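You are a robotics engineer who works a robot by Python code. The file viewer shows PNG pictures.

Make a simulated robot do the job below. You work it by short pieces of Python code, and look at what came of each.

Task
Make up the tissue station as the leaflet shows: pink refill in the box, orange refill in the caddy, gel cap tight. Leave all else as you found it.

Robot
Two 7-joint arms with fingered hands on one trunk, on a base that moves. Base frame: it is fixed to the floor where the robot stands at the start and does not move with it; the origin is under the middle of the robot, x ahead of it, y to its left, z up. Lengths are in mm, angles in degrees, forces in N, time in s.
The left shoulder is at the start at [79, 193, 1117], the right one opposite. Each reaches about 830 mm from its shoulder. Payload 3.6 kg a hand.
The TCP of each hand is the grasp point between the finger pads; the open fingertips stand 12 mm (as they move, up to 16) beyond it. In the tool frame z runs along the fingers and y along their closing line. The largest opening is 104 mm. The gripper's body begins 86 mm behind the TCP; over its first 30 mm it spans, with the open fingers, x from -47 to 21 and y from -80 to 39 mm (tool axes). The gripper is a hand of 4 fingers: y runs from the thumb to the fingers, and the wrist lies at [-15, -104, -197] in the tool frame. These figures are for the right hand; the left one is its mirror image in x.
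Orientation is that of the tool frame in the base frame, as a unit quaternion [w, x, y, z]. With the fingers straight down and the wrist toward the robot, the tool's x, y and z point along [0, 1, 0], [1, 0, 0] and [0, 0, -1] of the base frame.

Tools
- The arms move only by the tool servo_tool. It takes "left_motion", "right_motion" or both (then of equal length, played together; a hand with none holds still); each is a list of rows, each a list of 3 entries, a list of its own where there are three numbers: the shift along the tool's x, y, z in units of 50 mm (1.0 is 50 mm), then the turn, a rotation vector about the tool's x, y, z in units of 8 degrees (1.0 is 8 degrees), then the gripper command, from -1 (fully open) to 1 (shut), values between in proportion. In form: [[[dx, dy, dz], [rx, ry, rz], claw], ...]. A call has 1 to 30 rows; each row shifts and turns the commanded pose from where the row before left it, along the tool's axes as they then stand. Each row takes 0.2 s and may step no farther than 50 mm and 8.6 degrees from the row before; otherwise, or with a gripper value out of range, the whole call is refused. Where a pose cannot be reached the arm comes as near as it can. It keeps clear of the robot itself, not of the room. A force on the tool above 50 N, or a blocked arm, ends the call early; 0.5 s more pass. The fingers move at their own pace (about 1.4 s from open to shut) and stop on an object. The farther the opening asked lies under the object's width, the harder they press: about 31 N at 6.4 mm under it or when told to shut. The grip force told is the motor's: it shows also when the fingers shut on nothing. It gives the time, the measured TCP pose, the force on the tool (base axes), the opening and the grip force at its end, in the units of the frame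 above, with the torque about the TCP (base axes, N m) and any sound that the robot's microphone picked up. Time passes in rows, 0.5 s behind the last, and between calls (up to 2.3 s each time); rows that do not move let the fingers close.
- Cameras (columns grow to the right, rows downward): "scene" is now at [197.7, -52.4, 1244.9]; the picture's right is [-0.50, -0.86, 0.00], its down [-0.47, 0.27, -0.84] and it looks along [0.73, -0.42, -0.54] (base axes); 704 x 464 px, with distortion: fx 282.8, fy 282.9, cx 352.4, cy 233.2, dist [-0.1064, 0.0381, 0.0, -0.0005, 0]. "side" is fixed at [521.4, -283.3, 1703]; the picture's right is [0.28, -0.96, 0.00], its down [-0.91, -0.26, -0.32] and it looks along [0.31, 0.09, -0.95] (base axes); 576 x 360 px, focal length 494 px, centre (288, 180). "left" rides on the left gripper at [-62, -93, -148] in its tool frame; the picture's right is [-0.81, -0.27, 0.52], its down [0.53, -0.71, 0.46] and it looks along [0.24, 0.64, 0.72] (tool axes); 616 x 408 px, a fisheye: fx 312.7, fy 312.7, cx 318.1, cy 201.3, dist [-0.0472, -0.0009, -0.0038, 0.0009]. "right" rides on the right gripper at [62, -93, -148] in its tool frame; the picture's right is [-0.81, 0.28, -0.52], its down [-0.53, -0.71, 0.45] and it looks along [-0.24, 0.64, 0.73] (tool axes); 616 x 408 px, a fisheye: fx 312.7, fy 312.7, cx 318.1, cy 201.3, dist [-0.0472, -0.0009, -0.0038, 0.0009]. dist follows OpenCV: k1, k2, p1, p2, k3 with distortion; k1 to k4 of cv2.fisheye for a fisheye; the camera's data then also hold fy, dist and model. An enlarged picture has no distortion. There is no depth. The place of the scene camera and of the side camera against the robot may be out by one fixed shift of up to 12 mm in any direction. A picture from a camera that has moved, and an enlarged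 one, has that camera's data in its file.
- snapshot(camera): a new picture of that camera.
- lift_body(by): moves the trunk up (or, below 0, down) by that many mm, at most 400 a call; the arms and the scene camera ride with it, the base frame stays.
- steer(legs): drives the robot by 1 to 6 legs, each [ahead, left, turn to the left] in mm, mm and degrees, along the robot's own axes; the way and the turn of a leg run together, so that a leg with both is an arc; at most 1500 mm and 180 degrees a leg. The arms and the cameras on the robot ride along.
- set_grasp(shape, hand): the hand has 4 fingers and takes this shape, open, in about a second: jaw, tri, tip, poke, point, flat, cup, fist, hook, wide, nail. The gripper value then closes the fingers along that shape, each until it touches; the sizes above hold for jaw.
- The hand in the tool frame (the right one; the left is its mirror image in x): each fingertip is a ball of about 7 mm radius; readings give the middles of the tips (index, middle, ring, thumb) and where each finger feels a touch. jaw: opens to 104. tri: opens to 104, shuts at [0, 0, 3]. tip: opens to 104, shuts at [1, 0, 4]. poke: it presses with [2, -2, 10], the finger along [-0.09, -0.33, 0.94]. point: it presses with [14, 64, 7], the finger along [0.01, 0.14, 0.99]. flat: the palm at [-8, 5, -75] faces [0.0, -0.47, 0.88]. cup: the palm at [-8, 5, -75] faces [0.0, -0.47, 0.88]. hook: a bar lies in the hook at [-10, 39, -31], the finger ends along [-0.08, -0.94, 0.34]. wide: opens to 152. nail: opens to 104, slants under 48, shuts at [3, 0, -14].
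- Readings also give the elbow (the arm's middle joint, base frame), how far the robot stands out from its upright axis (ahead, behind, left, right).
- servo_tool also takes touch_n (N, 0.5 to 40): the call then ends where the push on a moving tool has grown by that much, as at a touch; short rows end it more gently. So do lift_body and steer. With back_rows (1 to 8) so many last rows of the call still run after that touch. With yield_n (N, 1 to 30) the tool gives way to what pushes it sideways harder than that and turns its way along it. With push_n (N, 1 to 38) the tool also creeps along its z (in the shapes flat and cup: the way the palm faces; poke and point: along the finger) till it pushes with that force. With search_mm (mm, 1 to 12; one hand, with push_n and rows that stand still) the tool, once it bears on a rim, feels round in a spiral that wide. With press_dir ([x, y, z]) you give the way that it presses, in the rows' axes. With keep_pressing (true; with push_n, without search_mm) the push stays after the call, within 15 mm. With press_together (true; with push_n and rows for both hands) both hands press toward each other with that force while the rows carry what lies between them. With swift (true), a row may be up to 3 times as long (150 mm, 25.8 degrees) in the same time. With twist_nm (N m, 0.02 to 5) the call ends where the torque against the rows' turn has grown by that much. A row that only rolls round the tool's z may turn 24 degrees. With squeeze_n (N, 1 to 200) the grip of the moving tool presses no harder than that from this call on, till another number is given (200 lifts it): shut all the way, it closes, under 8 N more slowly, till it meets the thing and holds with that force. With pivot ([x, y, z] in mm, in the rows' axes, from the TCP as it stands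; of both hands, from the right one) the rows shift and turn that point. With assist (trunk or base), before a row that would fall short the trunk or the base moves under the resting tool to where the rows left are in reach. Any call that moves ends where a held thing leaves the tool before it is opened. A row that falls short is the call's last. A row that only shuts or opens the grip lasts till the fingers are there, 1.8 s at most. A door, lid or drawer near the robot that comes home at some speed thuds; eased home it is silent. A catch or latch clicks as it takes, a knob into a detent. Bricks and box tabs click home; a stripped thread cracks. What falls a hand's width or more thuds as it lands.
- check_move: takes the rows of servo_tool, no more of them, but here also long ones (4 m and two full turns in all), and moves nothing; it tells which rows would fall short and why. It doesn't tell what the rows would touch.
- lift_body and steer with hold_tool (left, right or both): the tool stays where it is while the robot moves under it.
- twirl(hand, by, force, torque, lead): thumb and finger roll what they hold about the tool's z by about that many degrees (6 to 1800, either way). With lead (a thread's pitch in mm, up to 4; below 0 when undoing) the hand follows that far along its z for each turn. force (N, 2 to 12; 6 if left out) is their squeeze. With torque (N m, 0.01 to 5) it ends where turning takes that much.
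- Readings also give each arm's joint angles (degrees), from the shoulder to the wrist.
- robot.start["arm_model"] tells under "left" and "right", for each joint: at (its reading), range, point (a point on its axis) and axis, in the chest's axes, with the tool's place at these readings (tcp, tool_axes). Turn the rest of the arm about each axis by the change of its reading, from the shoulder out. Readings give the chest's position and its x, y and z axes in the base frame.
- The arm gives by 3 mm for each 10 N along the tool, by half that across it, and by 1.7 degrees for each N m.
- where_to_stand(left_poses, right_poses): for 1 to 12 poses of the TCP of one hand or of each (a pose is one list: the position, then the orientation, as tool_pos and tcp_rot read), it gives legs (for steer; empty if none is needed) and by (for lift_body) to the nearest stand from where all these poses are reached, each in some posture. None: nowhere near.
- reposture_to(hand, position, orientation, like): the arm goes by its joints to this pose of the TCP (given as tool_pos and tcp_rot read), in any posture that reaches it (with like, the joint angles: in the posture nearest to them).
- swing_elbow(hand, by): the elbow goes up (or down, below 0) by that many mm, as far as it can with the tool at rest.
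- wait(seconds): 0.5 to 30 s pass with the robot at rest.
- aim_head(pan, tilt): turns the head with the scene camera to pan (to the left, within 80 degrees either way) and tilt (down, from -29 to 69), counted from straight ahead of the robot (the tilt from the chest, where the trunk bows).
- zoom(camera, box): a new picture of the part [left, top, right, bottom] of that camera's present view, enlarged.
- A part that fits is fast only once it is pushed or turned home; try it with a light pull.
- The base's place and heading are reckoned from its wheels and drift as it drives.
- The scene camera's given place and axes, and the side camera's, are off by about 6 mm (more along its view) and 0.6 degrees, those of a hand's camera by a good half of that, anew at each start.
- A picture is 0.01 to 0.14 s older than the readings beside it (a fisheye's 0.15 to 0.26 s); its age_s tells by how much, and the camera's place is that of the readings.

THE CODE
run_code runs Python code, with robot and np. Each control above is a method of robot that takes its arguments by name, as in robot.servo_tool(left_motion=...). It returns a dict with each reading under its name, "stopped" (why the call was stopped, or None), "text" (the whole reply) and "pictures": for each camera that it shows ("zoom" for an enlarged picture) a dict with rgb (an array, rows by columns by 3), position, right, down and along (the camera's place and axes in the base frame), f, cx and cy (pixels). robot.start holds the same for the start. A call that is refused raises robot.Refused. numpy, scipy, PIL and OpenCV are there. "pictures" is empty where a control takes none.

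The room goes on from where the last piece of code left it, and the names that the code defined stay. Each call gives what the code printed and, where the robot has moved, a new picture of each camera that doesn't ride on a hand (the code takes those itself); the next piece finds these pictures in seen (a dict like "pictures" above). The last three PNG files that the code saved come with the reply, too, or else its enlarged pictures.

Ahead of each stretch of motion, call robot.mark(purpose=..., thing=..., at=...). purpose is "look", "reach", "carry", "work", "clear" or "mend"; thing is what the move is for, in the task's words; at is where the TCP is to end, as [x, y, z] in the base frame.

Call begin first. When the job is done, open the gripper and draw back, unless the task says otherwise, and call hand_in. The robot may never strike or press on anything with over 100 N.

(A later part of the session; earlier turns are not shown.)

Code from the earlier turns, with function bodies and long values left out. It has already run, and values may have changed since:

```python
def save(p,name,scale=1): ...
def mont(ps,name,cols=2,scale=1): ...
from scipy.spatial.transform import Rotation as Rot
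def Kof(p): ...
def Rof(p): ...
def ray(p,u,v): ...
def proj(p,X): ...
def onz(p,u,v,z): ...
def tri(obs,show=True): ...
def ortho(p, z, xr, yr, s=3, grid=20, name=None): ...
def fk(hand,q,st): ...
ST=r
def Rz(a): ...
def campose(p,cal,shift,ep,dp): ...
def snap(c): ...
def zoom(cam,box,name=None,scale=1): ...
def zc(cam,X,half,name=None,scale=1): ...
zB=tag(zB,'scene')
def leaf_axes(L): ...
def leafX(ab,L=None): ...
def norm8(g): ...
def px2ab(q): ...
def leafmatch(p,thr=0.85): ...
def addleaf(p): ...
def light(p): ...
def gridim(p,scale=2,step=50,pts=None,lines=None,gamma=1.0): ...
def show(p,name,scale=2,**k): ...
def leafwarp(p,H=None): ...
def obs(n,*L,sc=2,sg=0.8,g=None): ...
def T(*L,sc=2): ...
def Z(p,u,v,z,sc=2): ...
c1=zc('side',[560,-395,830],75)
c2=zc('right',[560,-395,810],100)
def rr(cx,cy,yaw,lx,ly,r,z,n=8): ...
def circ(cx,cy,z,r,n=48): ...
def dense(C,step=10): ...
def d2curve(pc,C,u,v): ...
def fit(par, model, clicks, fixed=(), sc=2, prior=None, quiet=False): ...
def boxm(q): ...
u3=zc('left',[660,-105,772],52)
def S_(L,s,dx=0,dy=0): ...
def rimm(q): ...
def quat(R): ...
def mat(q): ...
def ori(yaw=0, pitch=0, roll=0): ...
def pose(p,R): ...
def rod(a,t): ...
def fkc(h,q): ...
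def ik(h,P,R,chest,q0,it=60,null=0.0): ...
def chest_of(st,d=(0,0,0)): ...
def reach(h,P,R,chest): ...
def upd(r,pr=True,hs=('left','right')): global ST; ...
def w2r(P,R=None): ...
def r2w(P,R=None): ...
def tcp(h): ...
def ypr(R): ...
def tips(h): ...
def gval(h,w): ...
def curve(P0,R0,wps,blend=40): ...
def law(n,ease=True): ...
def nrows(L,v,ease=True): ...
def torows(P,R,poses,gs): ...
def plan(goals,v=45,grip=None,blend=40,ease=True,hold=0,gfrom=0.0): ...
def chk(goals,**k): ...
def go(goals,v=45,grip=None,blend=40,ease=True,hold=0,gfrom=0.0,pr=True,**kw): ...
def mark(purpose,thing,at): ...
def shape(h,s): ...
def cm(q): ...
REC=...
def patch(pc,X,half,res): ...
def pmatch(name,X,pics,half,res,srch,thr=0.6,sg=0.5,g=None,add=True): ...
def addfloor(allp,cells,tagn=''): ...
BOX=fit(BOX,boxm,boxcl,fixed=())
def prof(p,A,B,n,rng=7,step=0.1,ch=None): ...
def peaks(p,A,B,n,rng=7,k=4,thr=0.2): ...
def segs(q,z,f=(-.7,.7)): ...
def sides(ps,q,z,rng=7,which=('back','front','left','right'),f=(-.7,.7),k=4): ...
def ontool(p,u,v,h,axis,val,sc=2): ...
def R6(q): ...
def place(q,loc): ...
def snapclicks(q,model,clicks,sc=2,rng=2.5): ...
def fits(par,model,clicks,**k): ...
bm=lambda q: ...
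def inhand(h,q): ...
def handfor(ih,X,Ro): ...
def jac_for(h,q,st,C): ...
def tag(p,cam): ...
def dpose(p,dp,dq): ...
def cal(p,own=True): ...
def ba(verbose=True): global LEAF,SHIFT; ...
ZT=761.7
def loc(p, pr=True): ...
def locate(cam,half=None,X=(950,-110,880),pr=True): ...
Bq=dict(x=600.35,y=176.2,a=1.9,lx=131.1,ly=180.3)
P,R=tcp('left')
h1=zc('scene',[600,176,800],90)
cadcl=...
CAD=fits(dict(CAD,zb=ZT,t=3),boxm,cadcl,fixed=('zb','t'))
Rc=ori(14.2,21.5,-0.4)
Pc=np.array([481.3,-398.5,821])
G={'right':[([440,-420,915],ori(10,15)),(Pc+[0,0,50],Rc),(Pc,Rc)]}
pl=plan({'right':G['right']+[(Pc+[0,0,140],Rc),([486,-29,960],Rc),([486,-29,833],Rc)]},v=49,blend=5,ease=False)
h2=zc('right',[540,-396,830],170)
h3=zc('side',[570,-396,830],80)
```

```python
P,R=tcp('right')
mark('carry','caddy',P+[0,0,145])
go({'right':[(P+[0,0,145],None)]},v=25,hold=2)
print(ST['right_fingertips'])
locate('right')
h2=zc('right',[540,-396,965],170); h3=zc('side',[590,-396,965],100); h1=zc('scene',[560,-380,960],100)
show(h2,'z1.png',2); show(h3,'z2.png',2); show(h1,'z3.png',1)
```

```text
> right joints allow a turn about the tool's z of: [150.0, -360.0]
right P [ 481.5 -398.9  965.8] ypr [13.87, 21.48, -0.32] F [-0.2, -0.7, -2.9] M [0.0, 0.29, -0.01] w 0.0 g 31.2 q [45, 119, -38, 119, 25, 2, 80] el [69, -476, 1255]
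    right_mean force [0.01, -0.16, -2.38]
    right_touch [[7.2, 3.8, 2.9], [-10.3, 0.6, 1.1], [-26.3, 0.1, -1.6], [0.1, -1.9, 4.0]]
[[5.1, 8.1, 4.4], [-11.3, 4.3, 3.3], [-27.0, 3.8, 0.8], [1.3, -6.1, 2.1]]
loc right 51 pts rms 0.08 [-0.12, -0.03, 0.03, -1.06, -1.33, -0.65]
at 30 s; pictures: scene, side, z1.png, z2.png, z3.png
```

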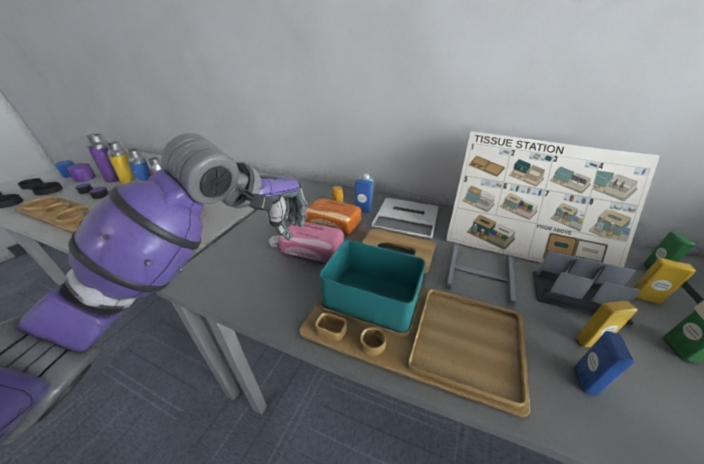

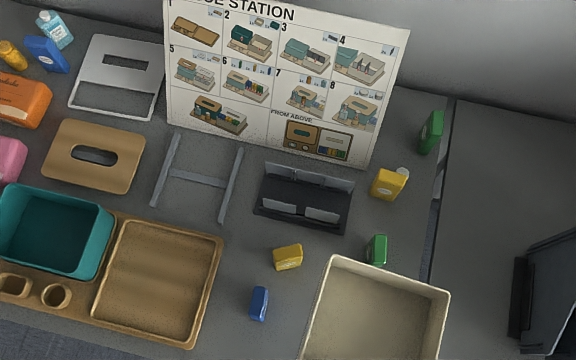

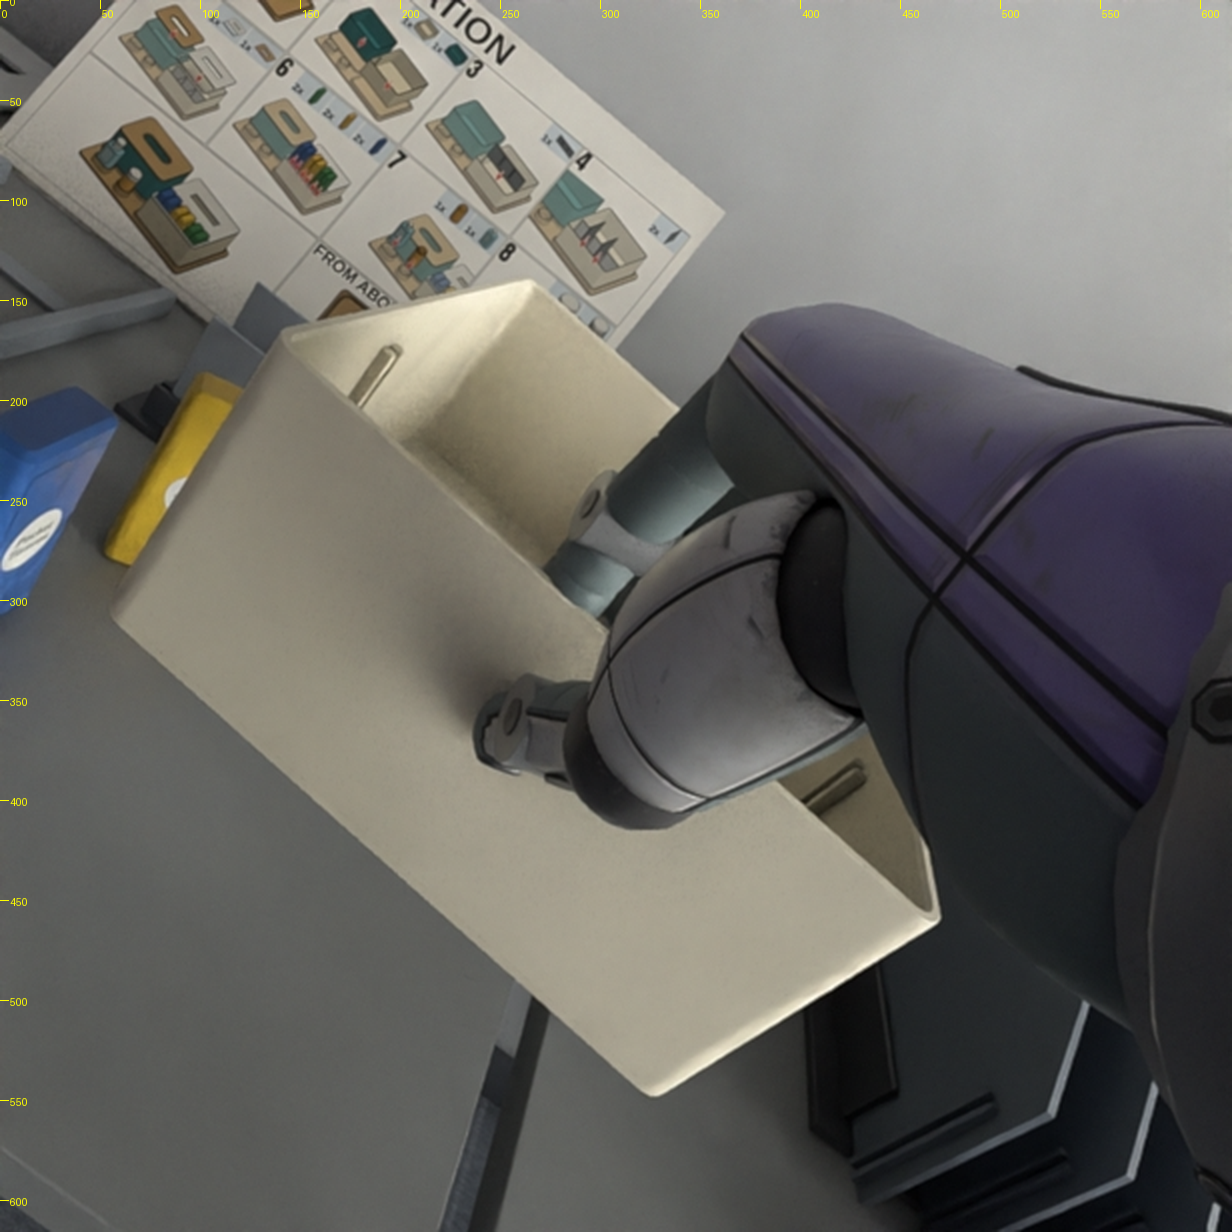

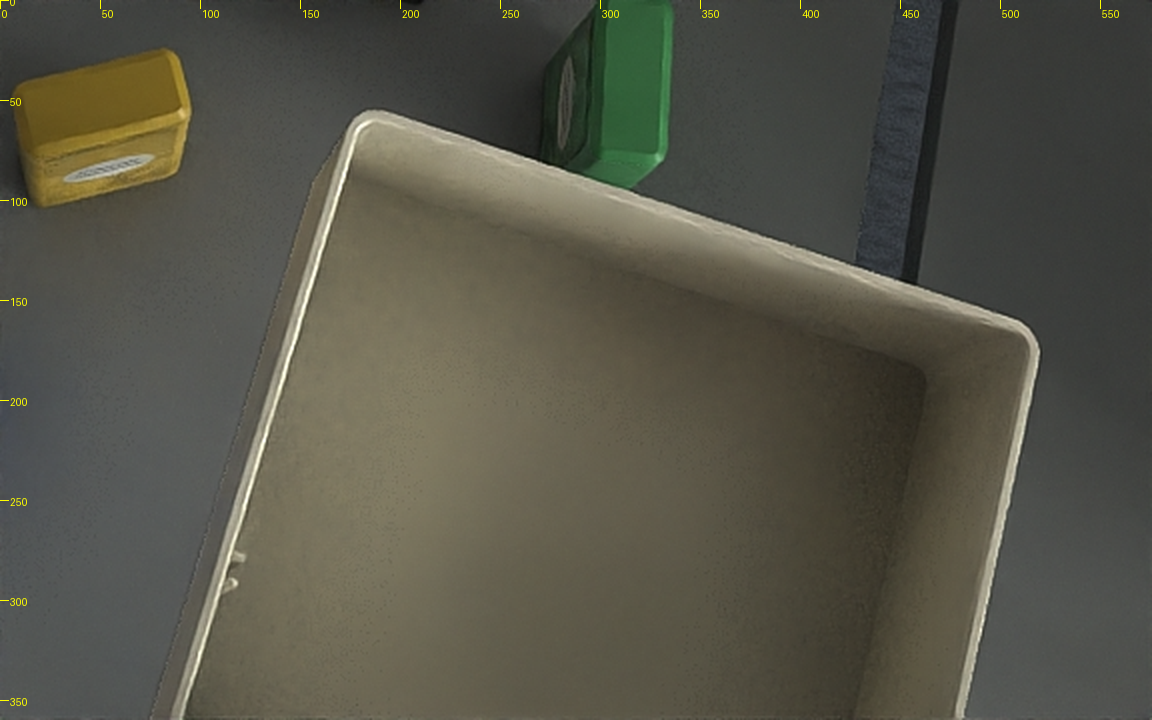

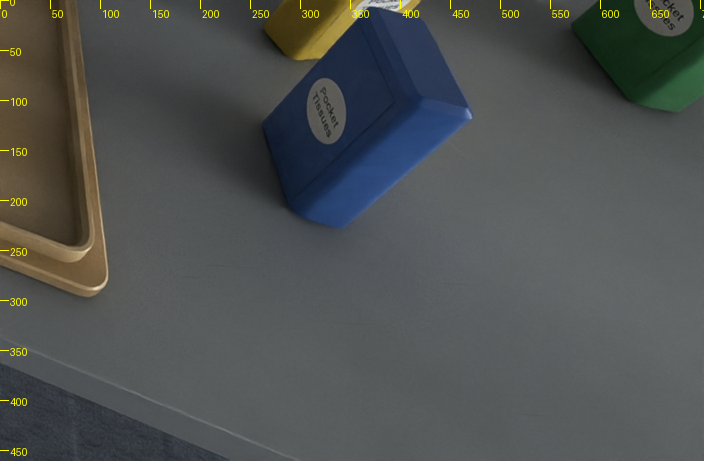

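```python
CADL=dict(top=rr(0,0,0,183.7,177.3,7,83.2),inn=rr(0,0,0,179.5,173.1,5,83.2),bot=rr(0,0,0,183.7,177.3,7,0))
cm6=lambda q:place(q,CADL)
cl=[(h2,'top',[(330,317),(450,295),(530,279),(600,338),(660,396),(935,880),(941,915)]),(h2,'inn',[(420,457),(520,550),(820,818),(900,892)]),(h2,'bot',[(113,620),(250,744),(450,923),(620,1074),(653,1096)]),
 (h3,'top',[(375,110),(500,146),(700,212),(950,297),(1025,323),(1039,355),(1010,505),(975,670)]),(h3,'bot',[(290,255),(230,455),(170,660)])]
C6=fits(dict(x=572,y=-400,z=903,a=0,b=3,c=0),cm6,cl)
show(h3,'z1.png',1.3,lines=list(cm6(C6).values()))
print('blue top corner',T((zB,1106,563),(u3,0,0)) if False else '')
p1=zc('side',[610,-225,840],60); p2=zc('scene',[610,-225,820],62)
show(p1,'z2.png'); show(p2,'z3.png')
```

```text
x=573.96(0.2) y=-400.23(0.2) z=904.84(0.2) a=-2.35(0.2) b=0.66(0.1) c=1.24(0.2)
  res px [ 1.8 -1.3 -0.7  0.1  0.1  0.4  0.5 -0.   1.3 -0.  -0.1  0.7  0.5  0.2  0.2 -0.2 -0.3  0.4  0.5  0.7  0.3  0.6  1.3  1.2  1.4  2.6  0.9]
blue top corner
at 30 s; pictures: z1.png, z2.png, z3.png
```

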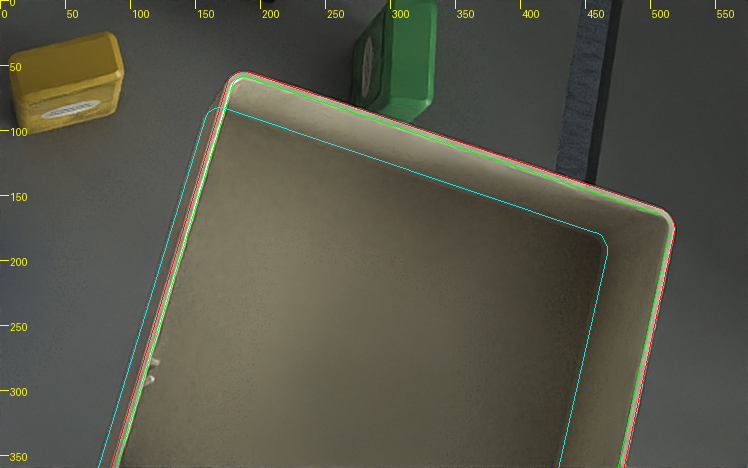

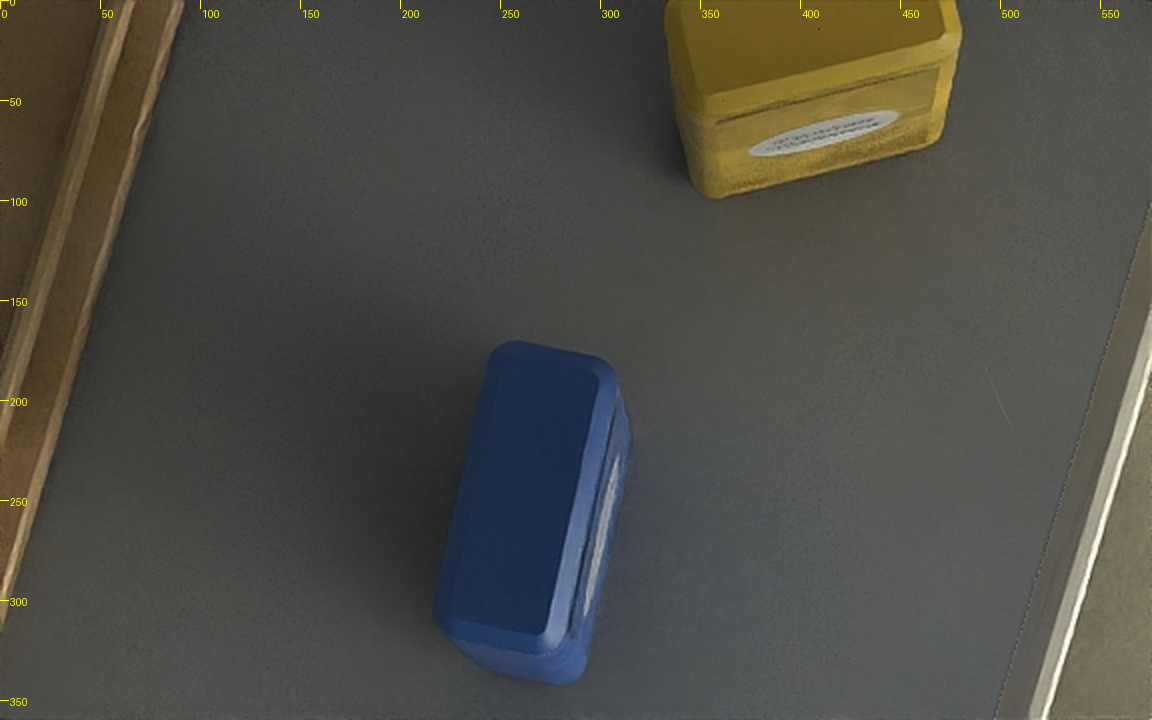

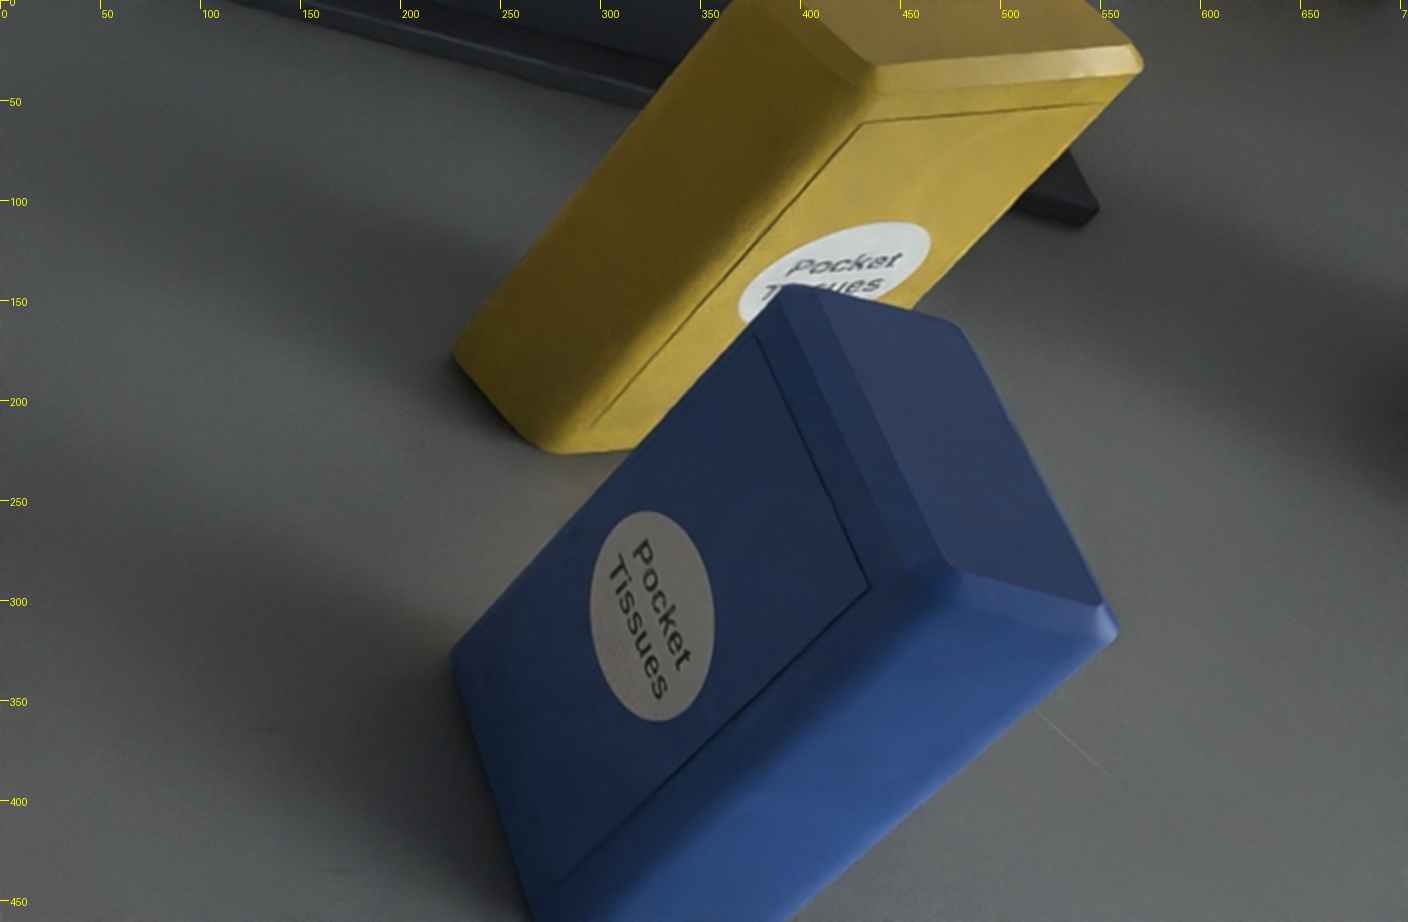

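```python
print('pack top',T((p1,543,633),(p2,1100,605)),T((p1,454,616),(p2,950,565)),T((p1,598,378),(p2,955,325)))
IH=inhand('right',C6); Pt,Rt=handfor(IH,[REC['x'],REC['y'],791],Rz(1.85)); print(Pt,ypr(Rt))
P,R=tcp('right')
G={'right':[([Pt[0],Pt[1]-10,P[2]-2],Rt),(Pt+[0,-2,50],Rt),(Pt,Rt)]}
f,L=curve(P,R,G['right'],25)
for t in np.linspace(0,L,25)[12:]:
    p,r_=f(t); X=p+r_@IH[0]; print(np.round([X[1]-89,X[1]+89,X[2]]),end=' ')
chk(G,v=30,blend=25)
```

```text
[ 562.5 -234.5  865.4] res [0.2 0.2]
[ 561.2 -218.9  865.2] res [0.5 0.5]
[ 605.8 -231.2  865.8] res [0.3 0.3]
pack top [ 562.5 -234.5  865.4] [ 561.2 -218.9  865.2] [ 605.8 -231.2  865.8]
[484.6 -30.4 850.9] [18.62, 21.76, -1.8]
[-250.  -72.  904.] [-230.  -52.  904.] [-210.  -32.  904.] [-190.  -12.  904.] [-170.    8.  904.] [-150.   28.  904.] [-134.   44.  900.] [-124.   54.  888.] [-121.   57.  869.] [-119.   59.  850.] [-117.   61.  830.] [-116.   62.  811.] [-115.   63.  791.] 18 rows: every row is in reach
right fingertips at the last pose, as now bent (base frame): [[490.0, -22.0, 849.0], [491.0, -39.0, 849.0], [495.0, -54.0, 852.0], [478.0, -30.0, 846.0]]
at 30 s; pictures: scene, side
```

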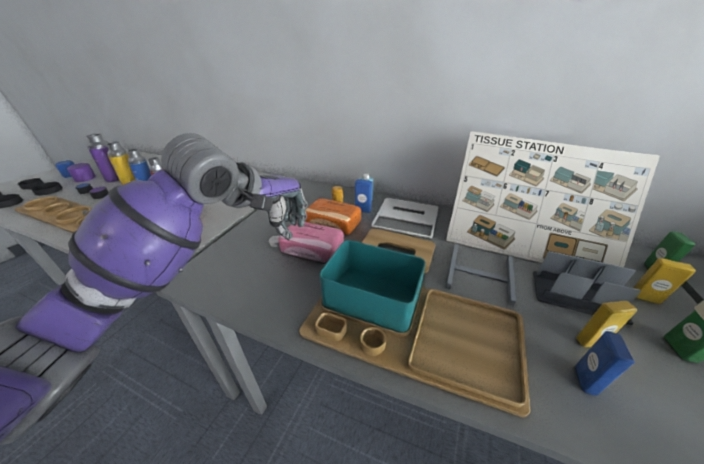

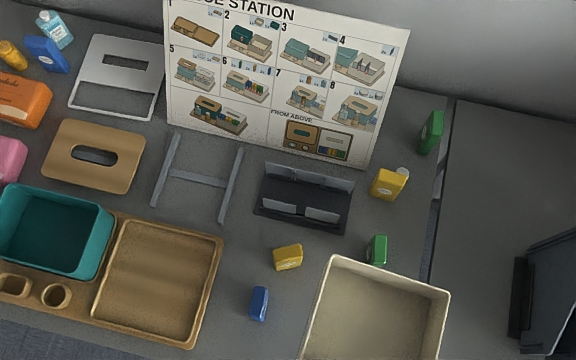

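```python
mark('carry','caddy',Pt)
go(G,v=30,blend=25,hold=2)
locate('right'); locate('left')
h1=zc('scene',[578,-26,830],115); h2=zc('right',[560,-26,830],170); h3=zc('side',[578,-26,840],115); h4=zc('left',[578,-26,830],80)
def pred6(h,ih):
    Pn,Rn=tcp(h); X=Pn+Rn@ih[0]; e=Rot.from_matrix(Rn@ih[1]).as_euler('ZYX',degrees=True); return dict(x=X[0],y=X[1],z=X[2],a=e[0],b=e[1],c=e[2])
C6=pred6('right',IH); print({k:round(v,1) for k,v in C6.items()})
for k,p in enumerate((h1,h2,h3)): show(p,'z%d.png'%(k+1),2)
```

```text
> right joints allow a turn about the tool's z of: [10.0, -60.0]
right P [482.7 -29.8 848.8] ypr [18.68, 21.91, -1.89] F [-0.6, 1.0, -3.6] M [-0.04, 0.32, 0.0] w 0.0 g 31.4 q [-54, 145, 56, 134, 8, -73, 107] el [351, -349, 1125]
    right_mean force [0.17, -0.17, -3.27]
    right_touch [[6.5, 4.3, 1.3], [-9.1, 1.3, 0.7], [-28.0, 1.8, -1.1], [-1.9, -1.7, 4.5]]
loc right 18 pts rms 0.08 [-0.09, -0.0, 0.08, -0.92, -1.55, 0.16]
loc left 67 pts rms 0.04 [0.11, 0.01, 0.03, -0.76, 0.83, -0.14]
{'x': np.float64(575.9), 'y': np.float64(-25.6), 'z': np.float64(789.2), 'a': np.float64(1.9), 'b': np.float64(-0.2), 'c': np.float64(-0.0)}
at 34 s; pictures: scene, side, z1.png, z2.png, z3.png
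```

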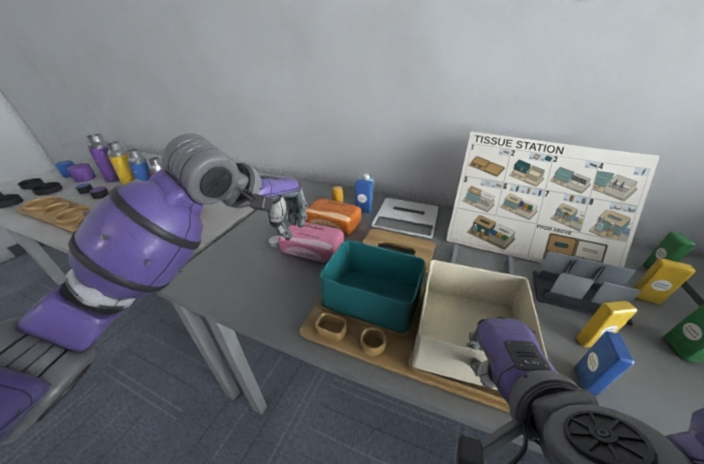

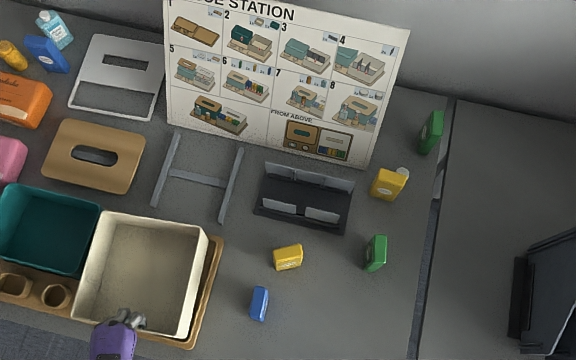

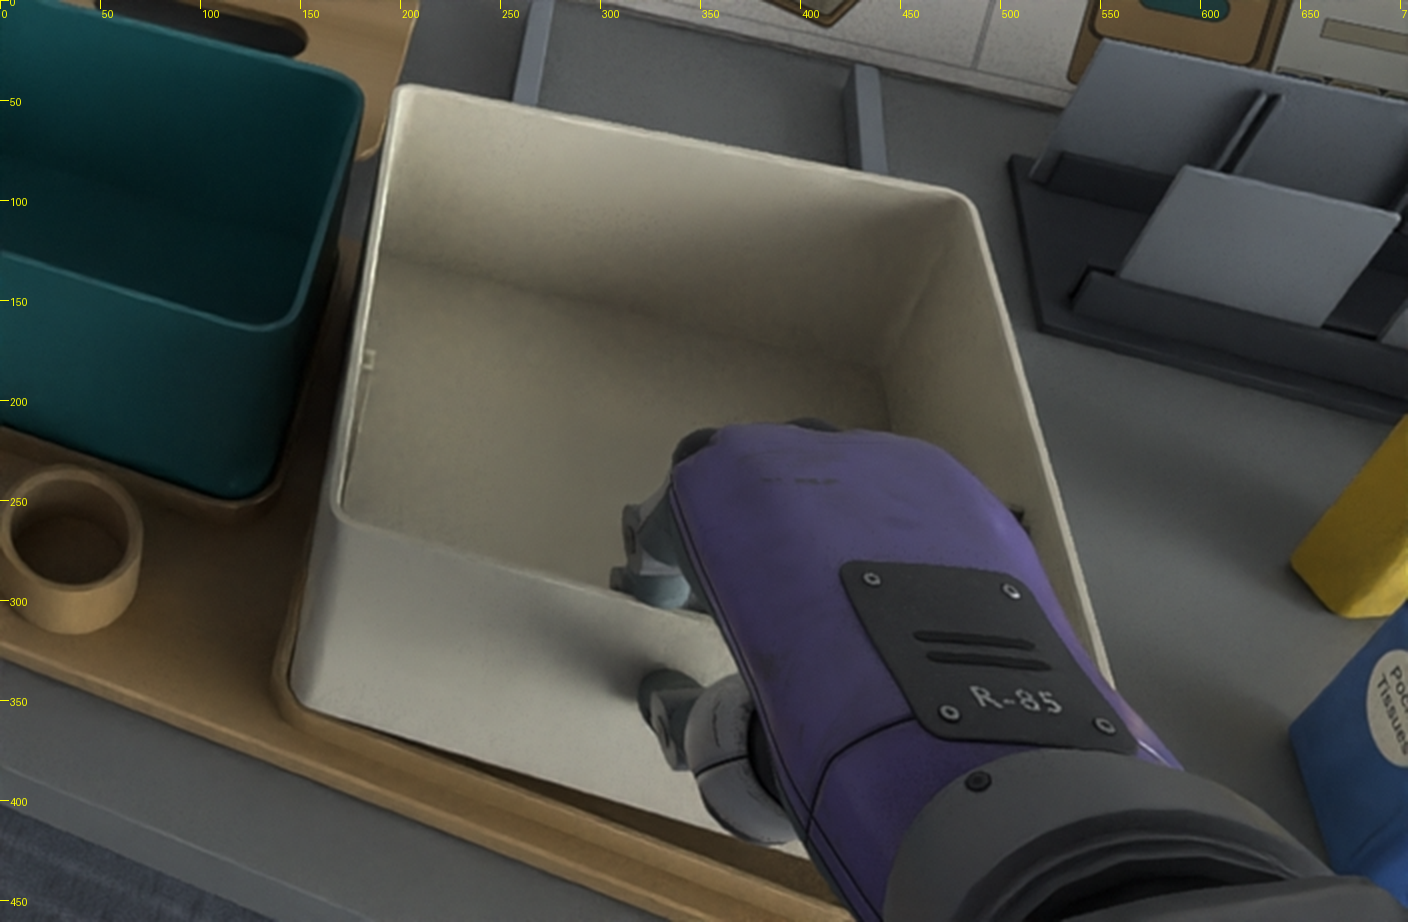

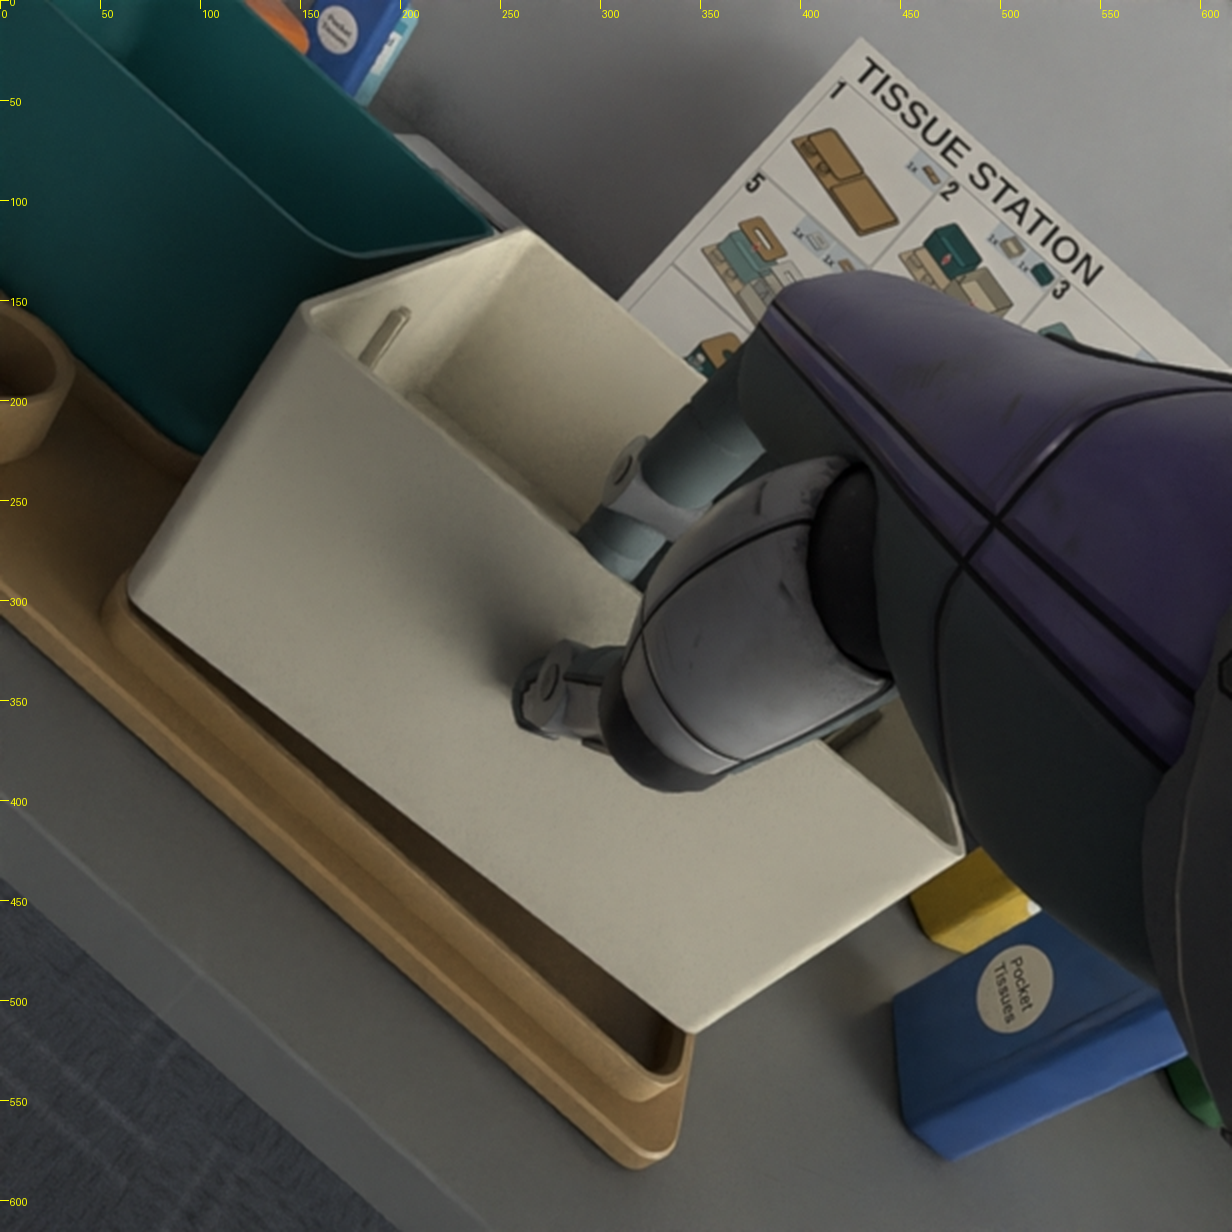

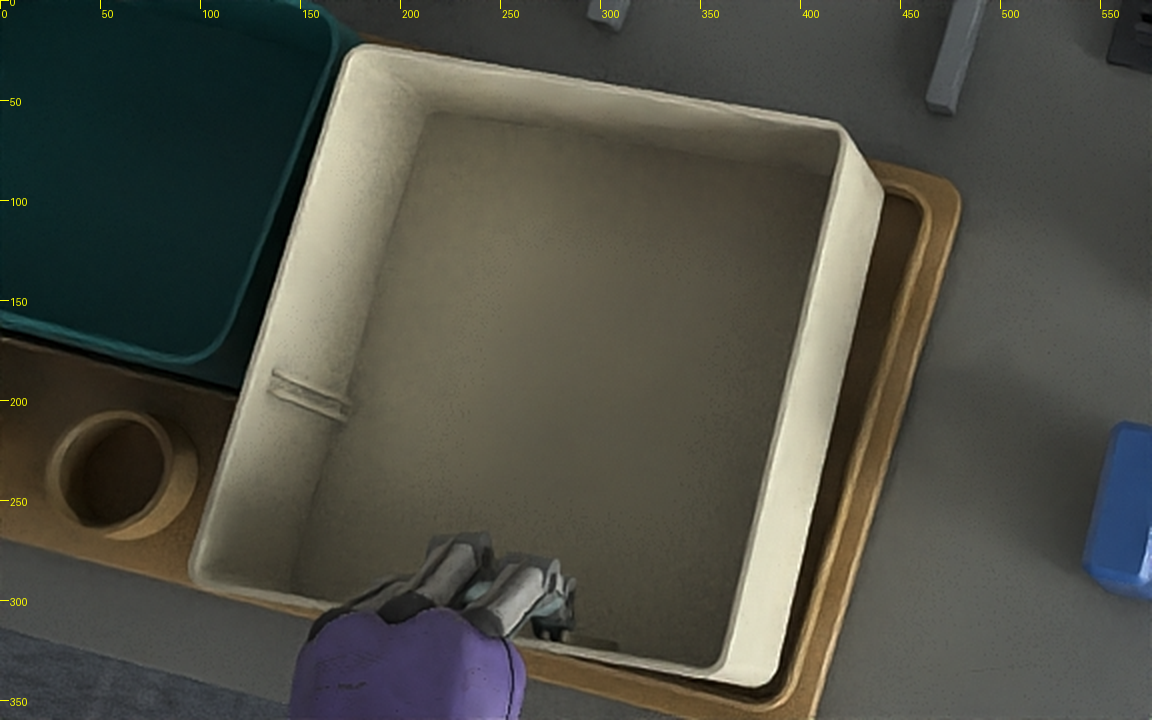

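```python
cl=[(h1,'top',[(405,84),(600,119),(800,159),(950,188),(1000,285),(1060,500),(1100,640)]),(h1,'bot',[(305,709),(500,768),(700,828)]),
 (h2,'top',[(350,287),(450,253),(523,229),(600,293),(690,366),(966,853)]),(h2,'bot',[(129,595),(300,733),(500,886),(650,1003),(693,1034)]),
 (h3,'top',[(365,45),(500,65),(700,97),(830,119),(310,165),(250,365),(200,530),(190,572),(300,609),(620,666)]),(h3,'bot',[(872,250),(830,435),(790,610),(755,686)])]
C6=fits(C6,cm6,cl)
sides([h1,h3],REC,781.7,which=('front','right'),f=(-.7,.7),rng=3.5,k=3)
mont([gridim(h3,1.2,lines=list(cm6(C6).values())),gridim(h4,1.2,lines=list(cm6(C6).values()))],'z1.png')
print(ST['right_fingertips'])
```

```text
x=574.26(0.2) y=-20.22(0.2) z=790.12(0.2) a=6.27(0.1) b=0.66(0.2) c=-0.52(0.2)
  res px [ 0.9  0.7  0.6  0.3 -0.1  0.5  0.7 -1.  -0.9 -0.8  0.4  1.1 -1.  -1.  -1.4  0.8  1.7  1.9  1.3  1.   0.8  0.4  0.8  0.6  0.6  1.   0.8  0.6  0.  -0.1  0.2
  0.1  0.3  0.3 -0.6]
front scene slope -0.59 [(-2.2, 42), (-0.7, 23), (0.4, -15)]
front side  slope  0.04 [(-3.3, -9), (-2.2, 24), (-0.2, -11)]
right scene slope  0.39 [(-3.2, -4), (-2.1, 2), (2.5, 3)]
right side  slope -0.18 [(-1.2, 29), (-0.2, 30), (2.0, -38)]
[[5.3, 7.0, 3.6], [-9.2, 5.2, 2.8], [-27.7, 2.7, 0.3], [-0.2, -5.9, 1.7]]
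at 34 s; pictures: z1.png
```

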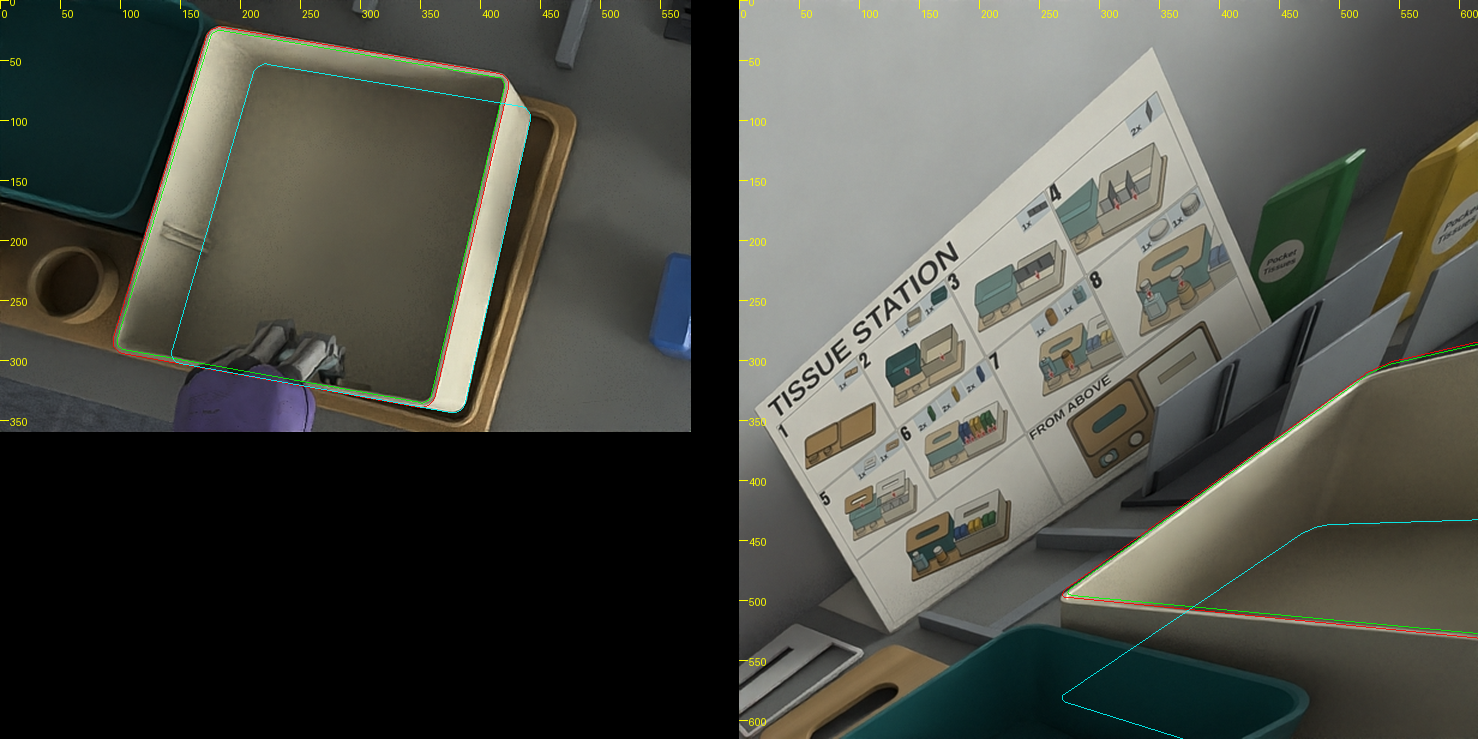

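```python
IH=inhand('right',C6)
P1,R1=handfor(IH,[REC['x'],REC['y'],786],Rz(1.85)); P2=P1+[0,0,-16]
mark('carry','caddy',P2)
go({'right':[(P1,R1)]},v=12,pr=False)
h3=zc('side',[578,-26,840],115); sides([h3],dict(x=REC['x'],y=REC['y'],a=1.85,lx=183.7,ly=177.3),869.2,which=('back','left'),f=(-.8,-.4),rng=5,k=2); sides([h3],dict(x=REC['x'],y=REC['y'],a=1.85,lx=183.7,ly=177.3),869.2,which=('back','left'),f=(.4,.8),rng=5,k=2); upd(ST,hs=['right']); print(P1,ypr(R1))
```

```text
back  side  slope  0.19 [(-1.7, 43), (1.5, -85)]
left  side  slope  0.42 [(-1.0, -58), (0.8, -64)]
back  side  slope  0.19 [(-0.4, -88)]
left  side  slope  0.42 [(0.6, -43), (2.6, -119)]
  > right joints allow a turn about the tool's z of: [10.0, -70.0]
right P [484.5 -28.8 845.8] ypr [14.48, 22.76, -1.51] F [0.0, -0.2, -3.0] M [0.0, 0.27, -0.02] w 0.0 g 31.1 q [-57, 147, 59, 133, 8, -79, 108] el [353, -340, 1109]
    right_touch [[7.3, 4.1, 2.9], [-13.6, 0.0, 0.4], [-26.9, 1.2, -1.1], [-1.4, -1.6, 4.7]]
[485.  -29.2 843.6] [14.11, 22.67, -1.5]
at 36 s; pictures: scene, side, 229_zoom.png
```

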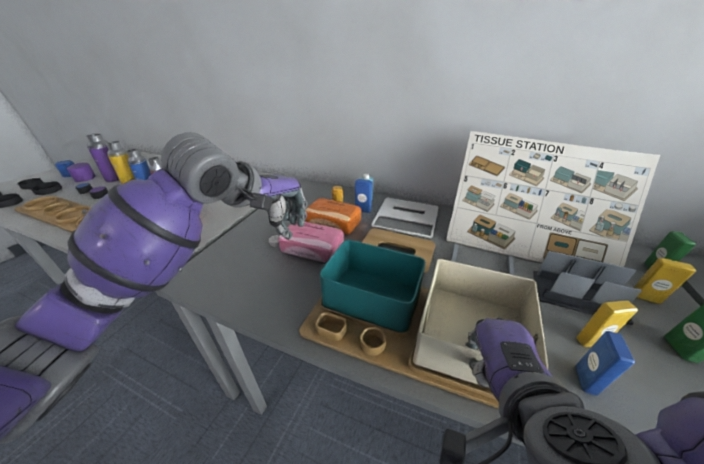

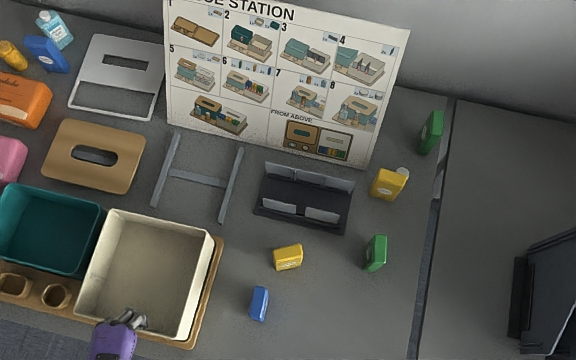

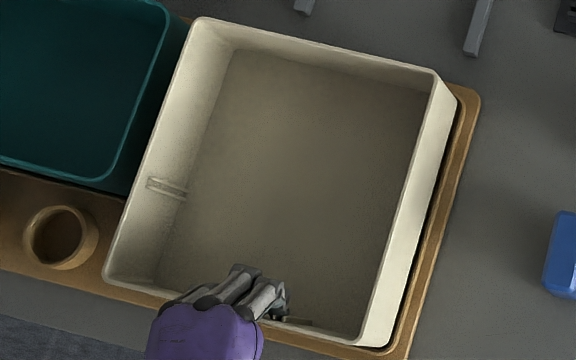

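```python
P,R=tcp('right'); R1=Rz(-0.9)@R; P1=P+[0,0.5,-4]; P2=P1+[0,0,-16]
chk({'right':[(P1,R1),(P2,R1)]},v=4,blend=2,ease=False)
r=go({'right':[(P1,R1),(P2,R1)]},v=4,blend=2,touch_n=6,ease=False)
P,R=tcp('right'); print('bottom',(P+R@IH[0]))
Cq=dict(x=REC['x'],y=REC['y'],a=1.85,lx=183.7,ly=177.3)
h3=zc('side',[578,-26,840],115); h1=zc('scene',[578,-26,830],115)
for f in ((-.8,-.4),(.4,.8)): sides([h3,h1],Cq,857.3,which=('back','left'),f=f,rng=9,k=2)
show(h1,'z1.png',1.5)
```

```text
6 rows: every row is in reach
right fingertips at the last pose, as now bent (base frame): [[491.0, -21.0, 824.0], [492.0, -40.0, 825.0], [494.0, -55.0, 827.0], [480.0, -30.0, 821.0]]
STOPPED: stopped in row 6 (right hand): the force on the tool changed by as much as was asked; the commanded pose now lies on the row's line, as far along as the tool got
  > right joints allow a turn about the tool's z of: [0.0, -70.0]
  > stopped in row 6 (right hand): the force on the tool changed by as much as was asked; the commanded pose now lies on the row's line, as far along as the tool got
right P [483.6 -28.5 831.3] ypr [13.13, 22.78, -1.08] F [-1.4, -1.3, -1.6] M [0.07, 0.2, -0.05] w 0.0 g 31.1 q [-62, 146, 61, 131, 5, -80, 107] el [349, -345, 1084]
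    right_touch [[7.9, 2.2, 3.0], [-10.4, 0.0, 0.8], [-27.2, 2.8, -0.4], [0.0, -2.4, 4.0]]
bottom [576.3 -26.4 773.7]
back  side  slope  0.18 [(-3.7, 45), (-0.5, -87)]
back  scene slope  1.23 [(1.2, 12), (6.3, -53)]
left  side  slope  0.41 [(-0.7, -62), (1.2, -58)]
left  scene slope  0.02 [(-1.0, 77), (2.3, -99)]
back  side  slope  0.18 [(-0.6, -94)]
back  scene slope  1.23 [(1.7, 7), (6.0, -35)]
left  side  slope  0.41 [(1.2, -44), (3.3, -119)]
left  scene slope  0.02 [(0.4, -66), (2.4, -74)]
at 37 s; pictures: scene, side, z1.png
```

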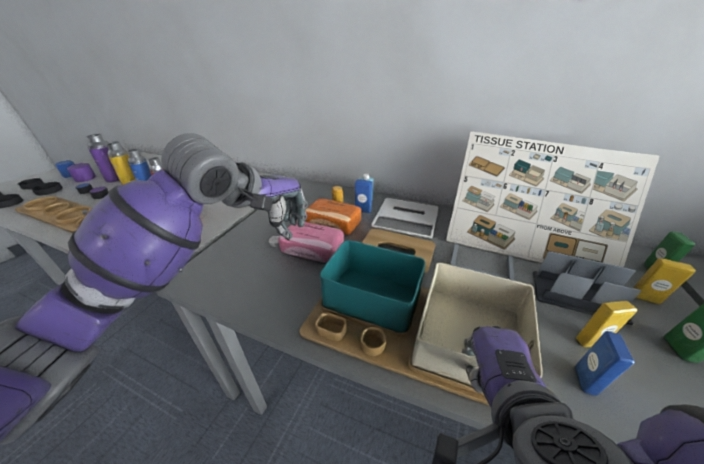

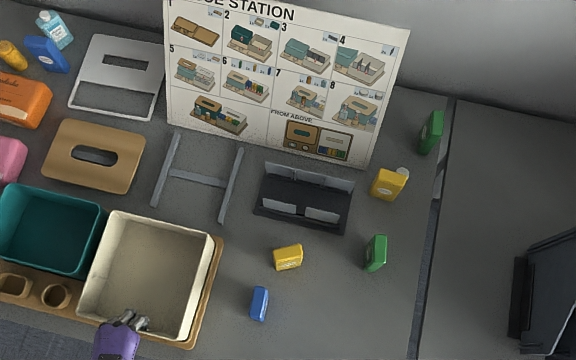

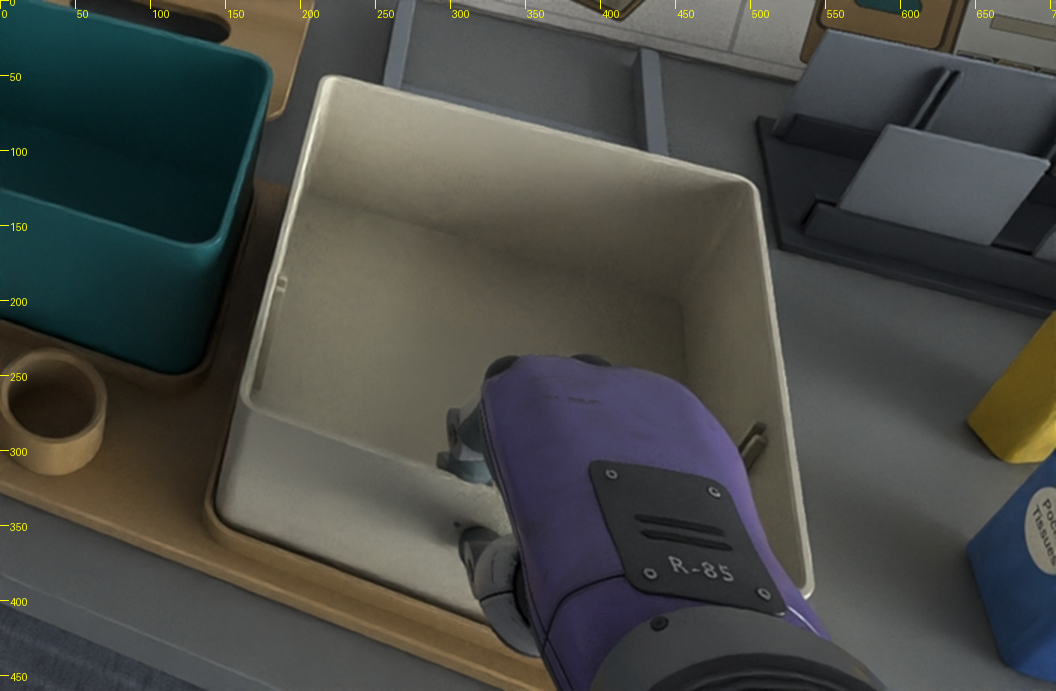

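```python
P,R=tcp('right'); piv=np.array([486,-29,774.]); Q=Rot.from_rotvec(np.radians(2.0)*Rz(1.85)@[0,1,0]).as_matrix()
P1=piv+Q@(P-piv)+[-0.6,-0.3,0]
mark('carry','caddy',P1)
go({'right':[(P1,Q@R)]},v=6,touch_n=8,ease=False)
mark('clear','caddy',P1+[0,0,60])
go({'right':[(None,None)]},grip={'right':gval('right',22)},pr=False)
h3=zc('side',[578,-26,840],115); h1=zc('scene',[578,-26,830],115)
for f in ((-.8,-.4),(.4,.8)): sides([h3,h1],Cq,857.3,which=('back','left'),f=f,rng=9,k=2)
```

```text
> right joints allow a turn about the tool's z of: [0.0, -70.0]
right P [485.  -28.6 832.1] ypr [13.09, 20.78, -1.17] F [-4.1, -3.2, -0.2] M [0.03, 0.14, 0.02] w 0.0 g 31.1 q [-61, 146, 62, 131, 8, -79, 106] el [349, -343, 1089]
    right_touch [[7.8, 2.6, 2.7], [-8.1, 0.3, 1.2], [-26.5, 0.6, -0.6], [-0.4, -2.5, 4.1]]
back  side  slope  0.18 [(-3.7, 40), (-0.5, -85)]
back  scene slope  1.23 [(-5.9, 14), (-1.5, -54)]
left  side  slope  0.41 [(-1.7, -37), (0.3, -57)]
left  scene slope  0.02 [(-1.4, 63), (1.9, -91)]
back  side  slope  0.18 [(-0.7, -97)]
back  scene slope  1.23 [(-1.8, -40)]
left  side  slope  0.41 [(-1.3, -40), (0.7, -120)]
left  scene slope  0.02 [(0.1, -48), (2.0, -69)]
at 40 s; pictures: scene, side, 241_zoom.png, 243_zoom.png
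```

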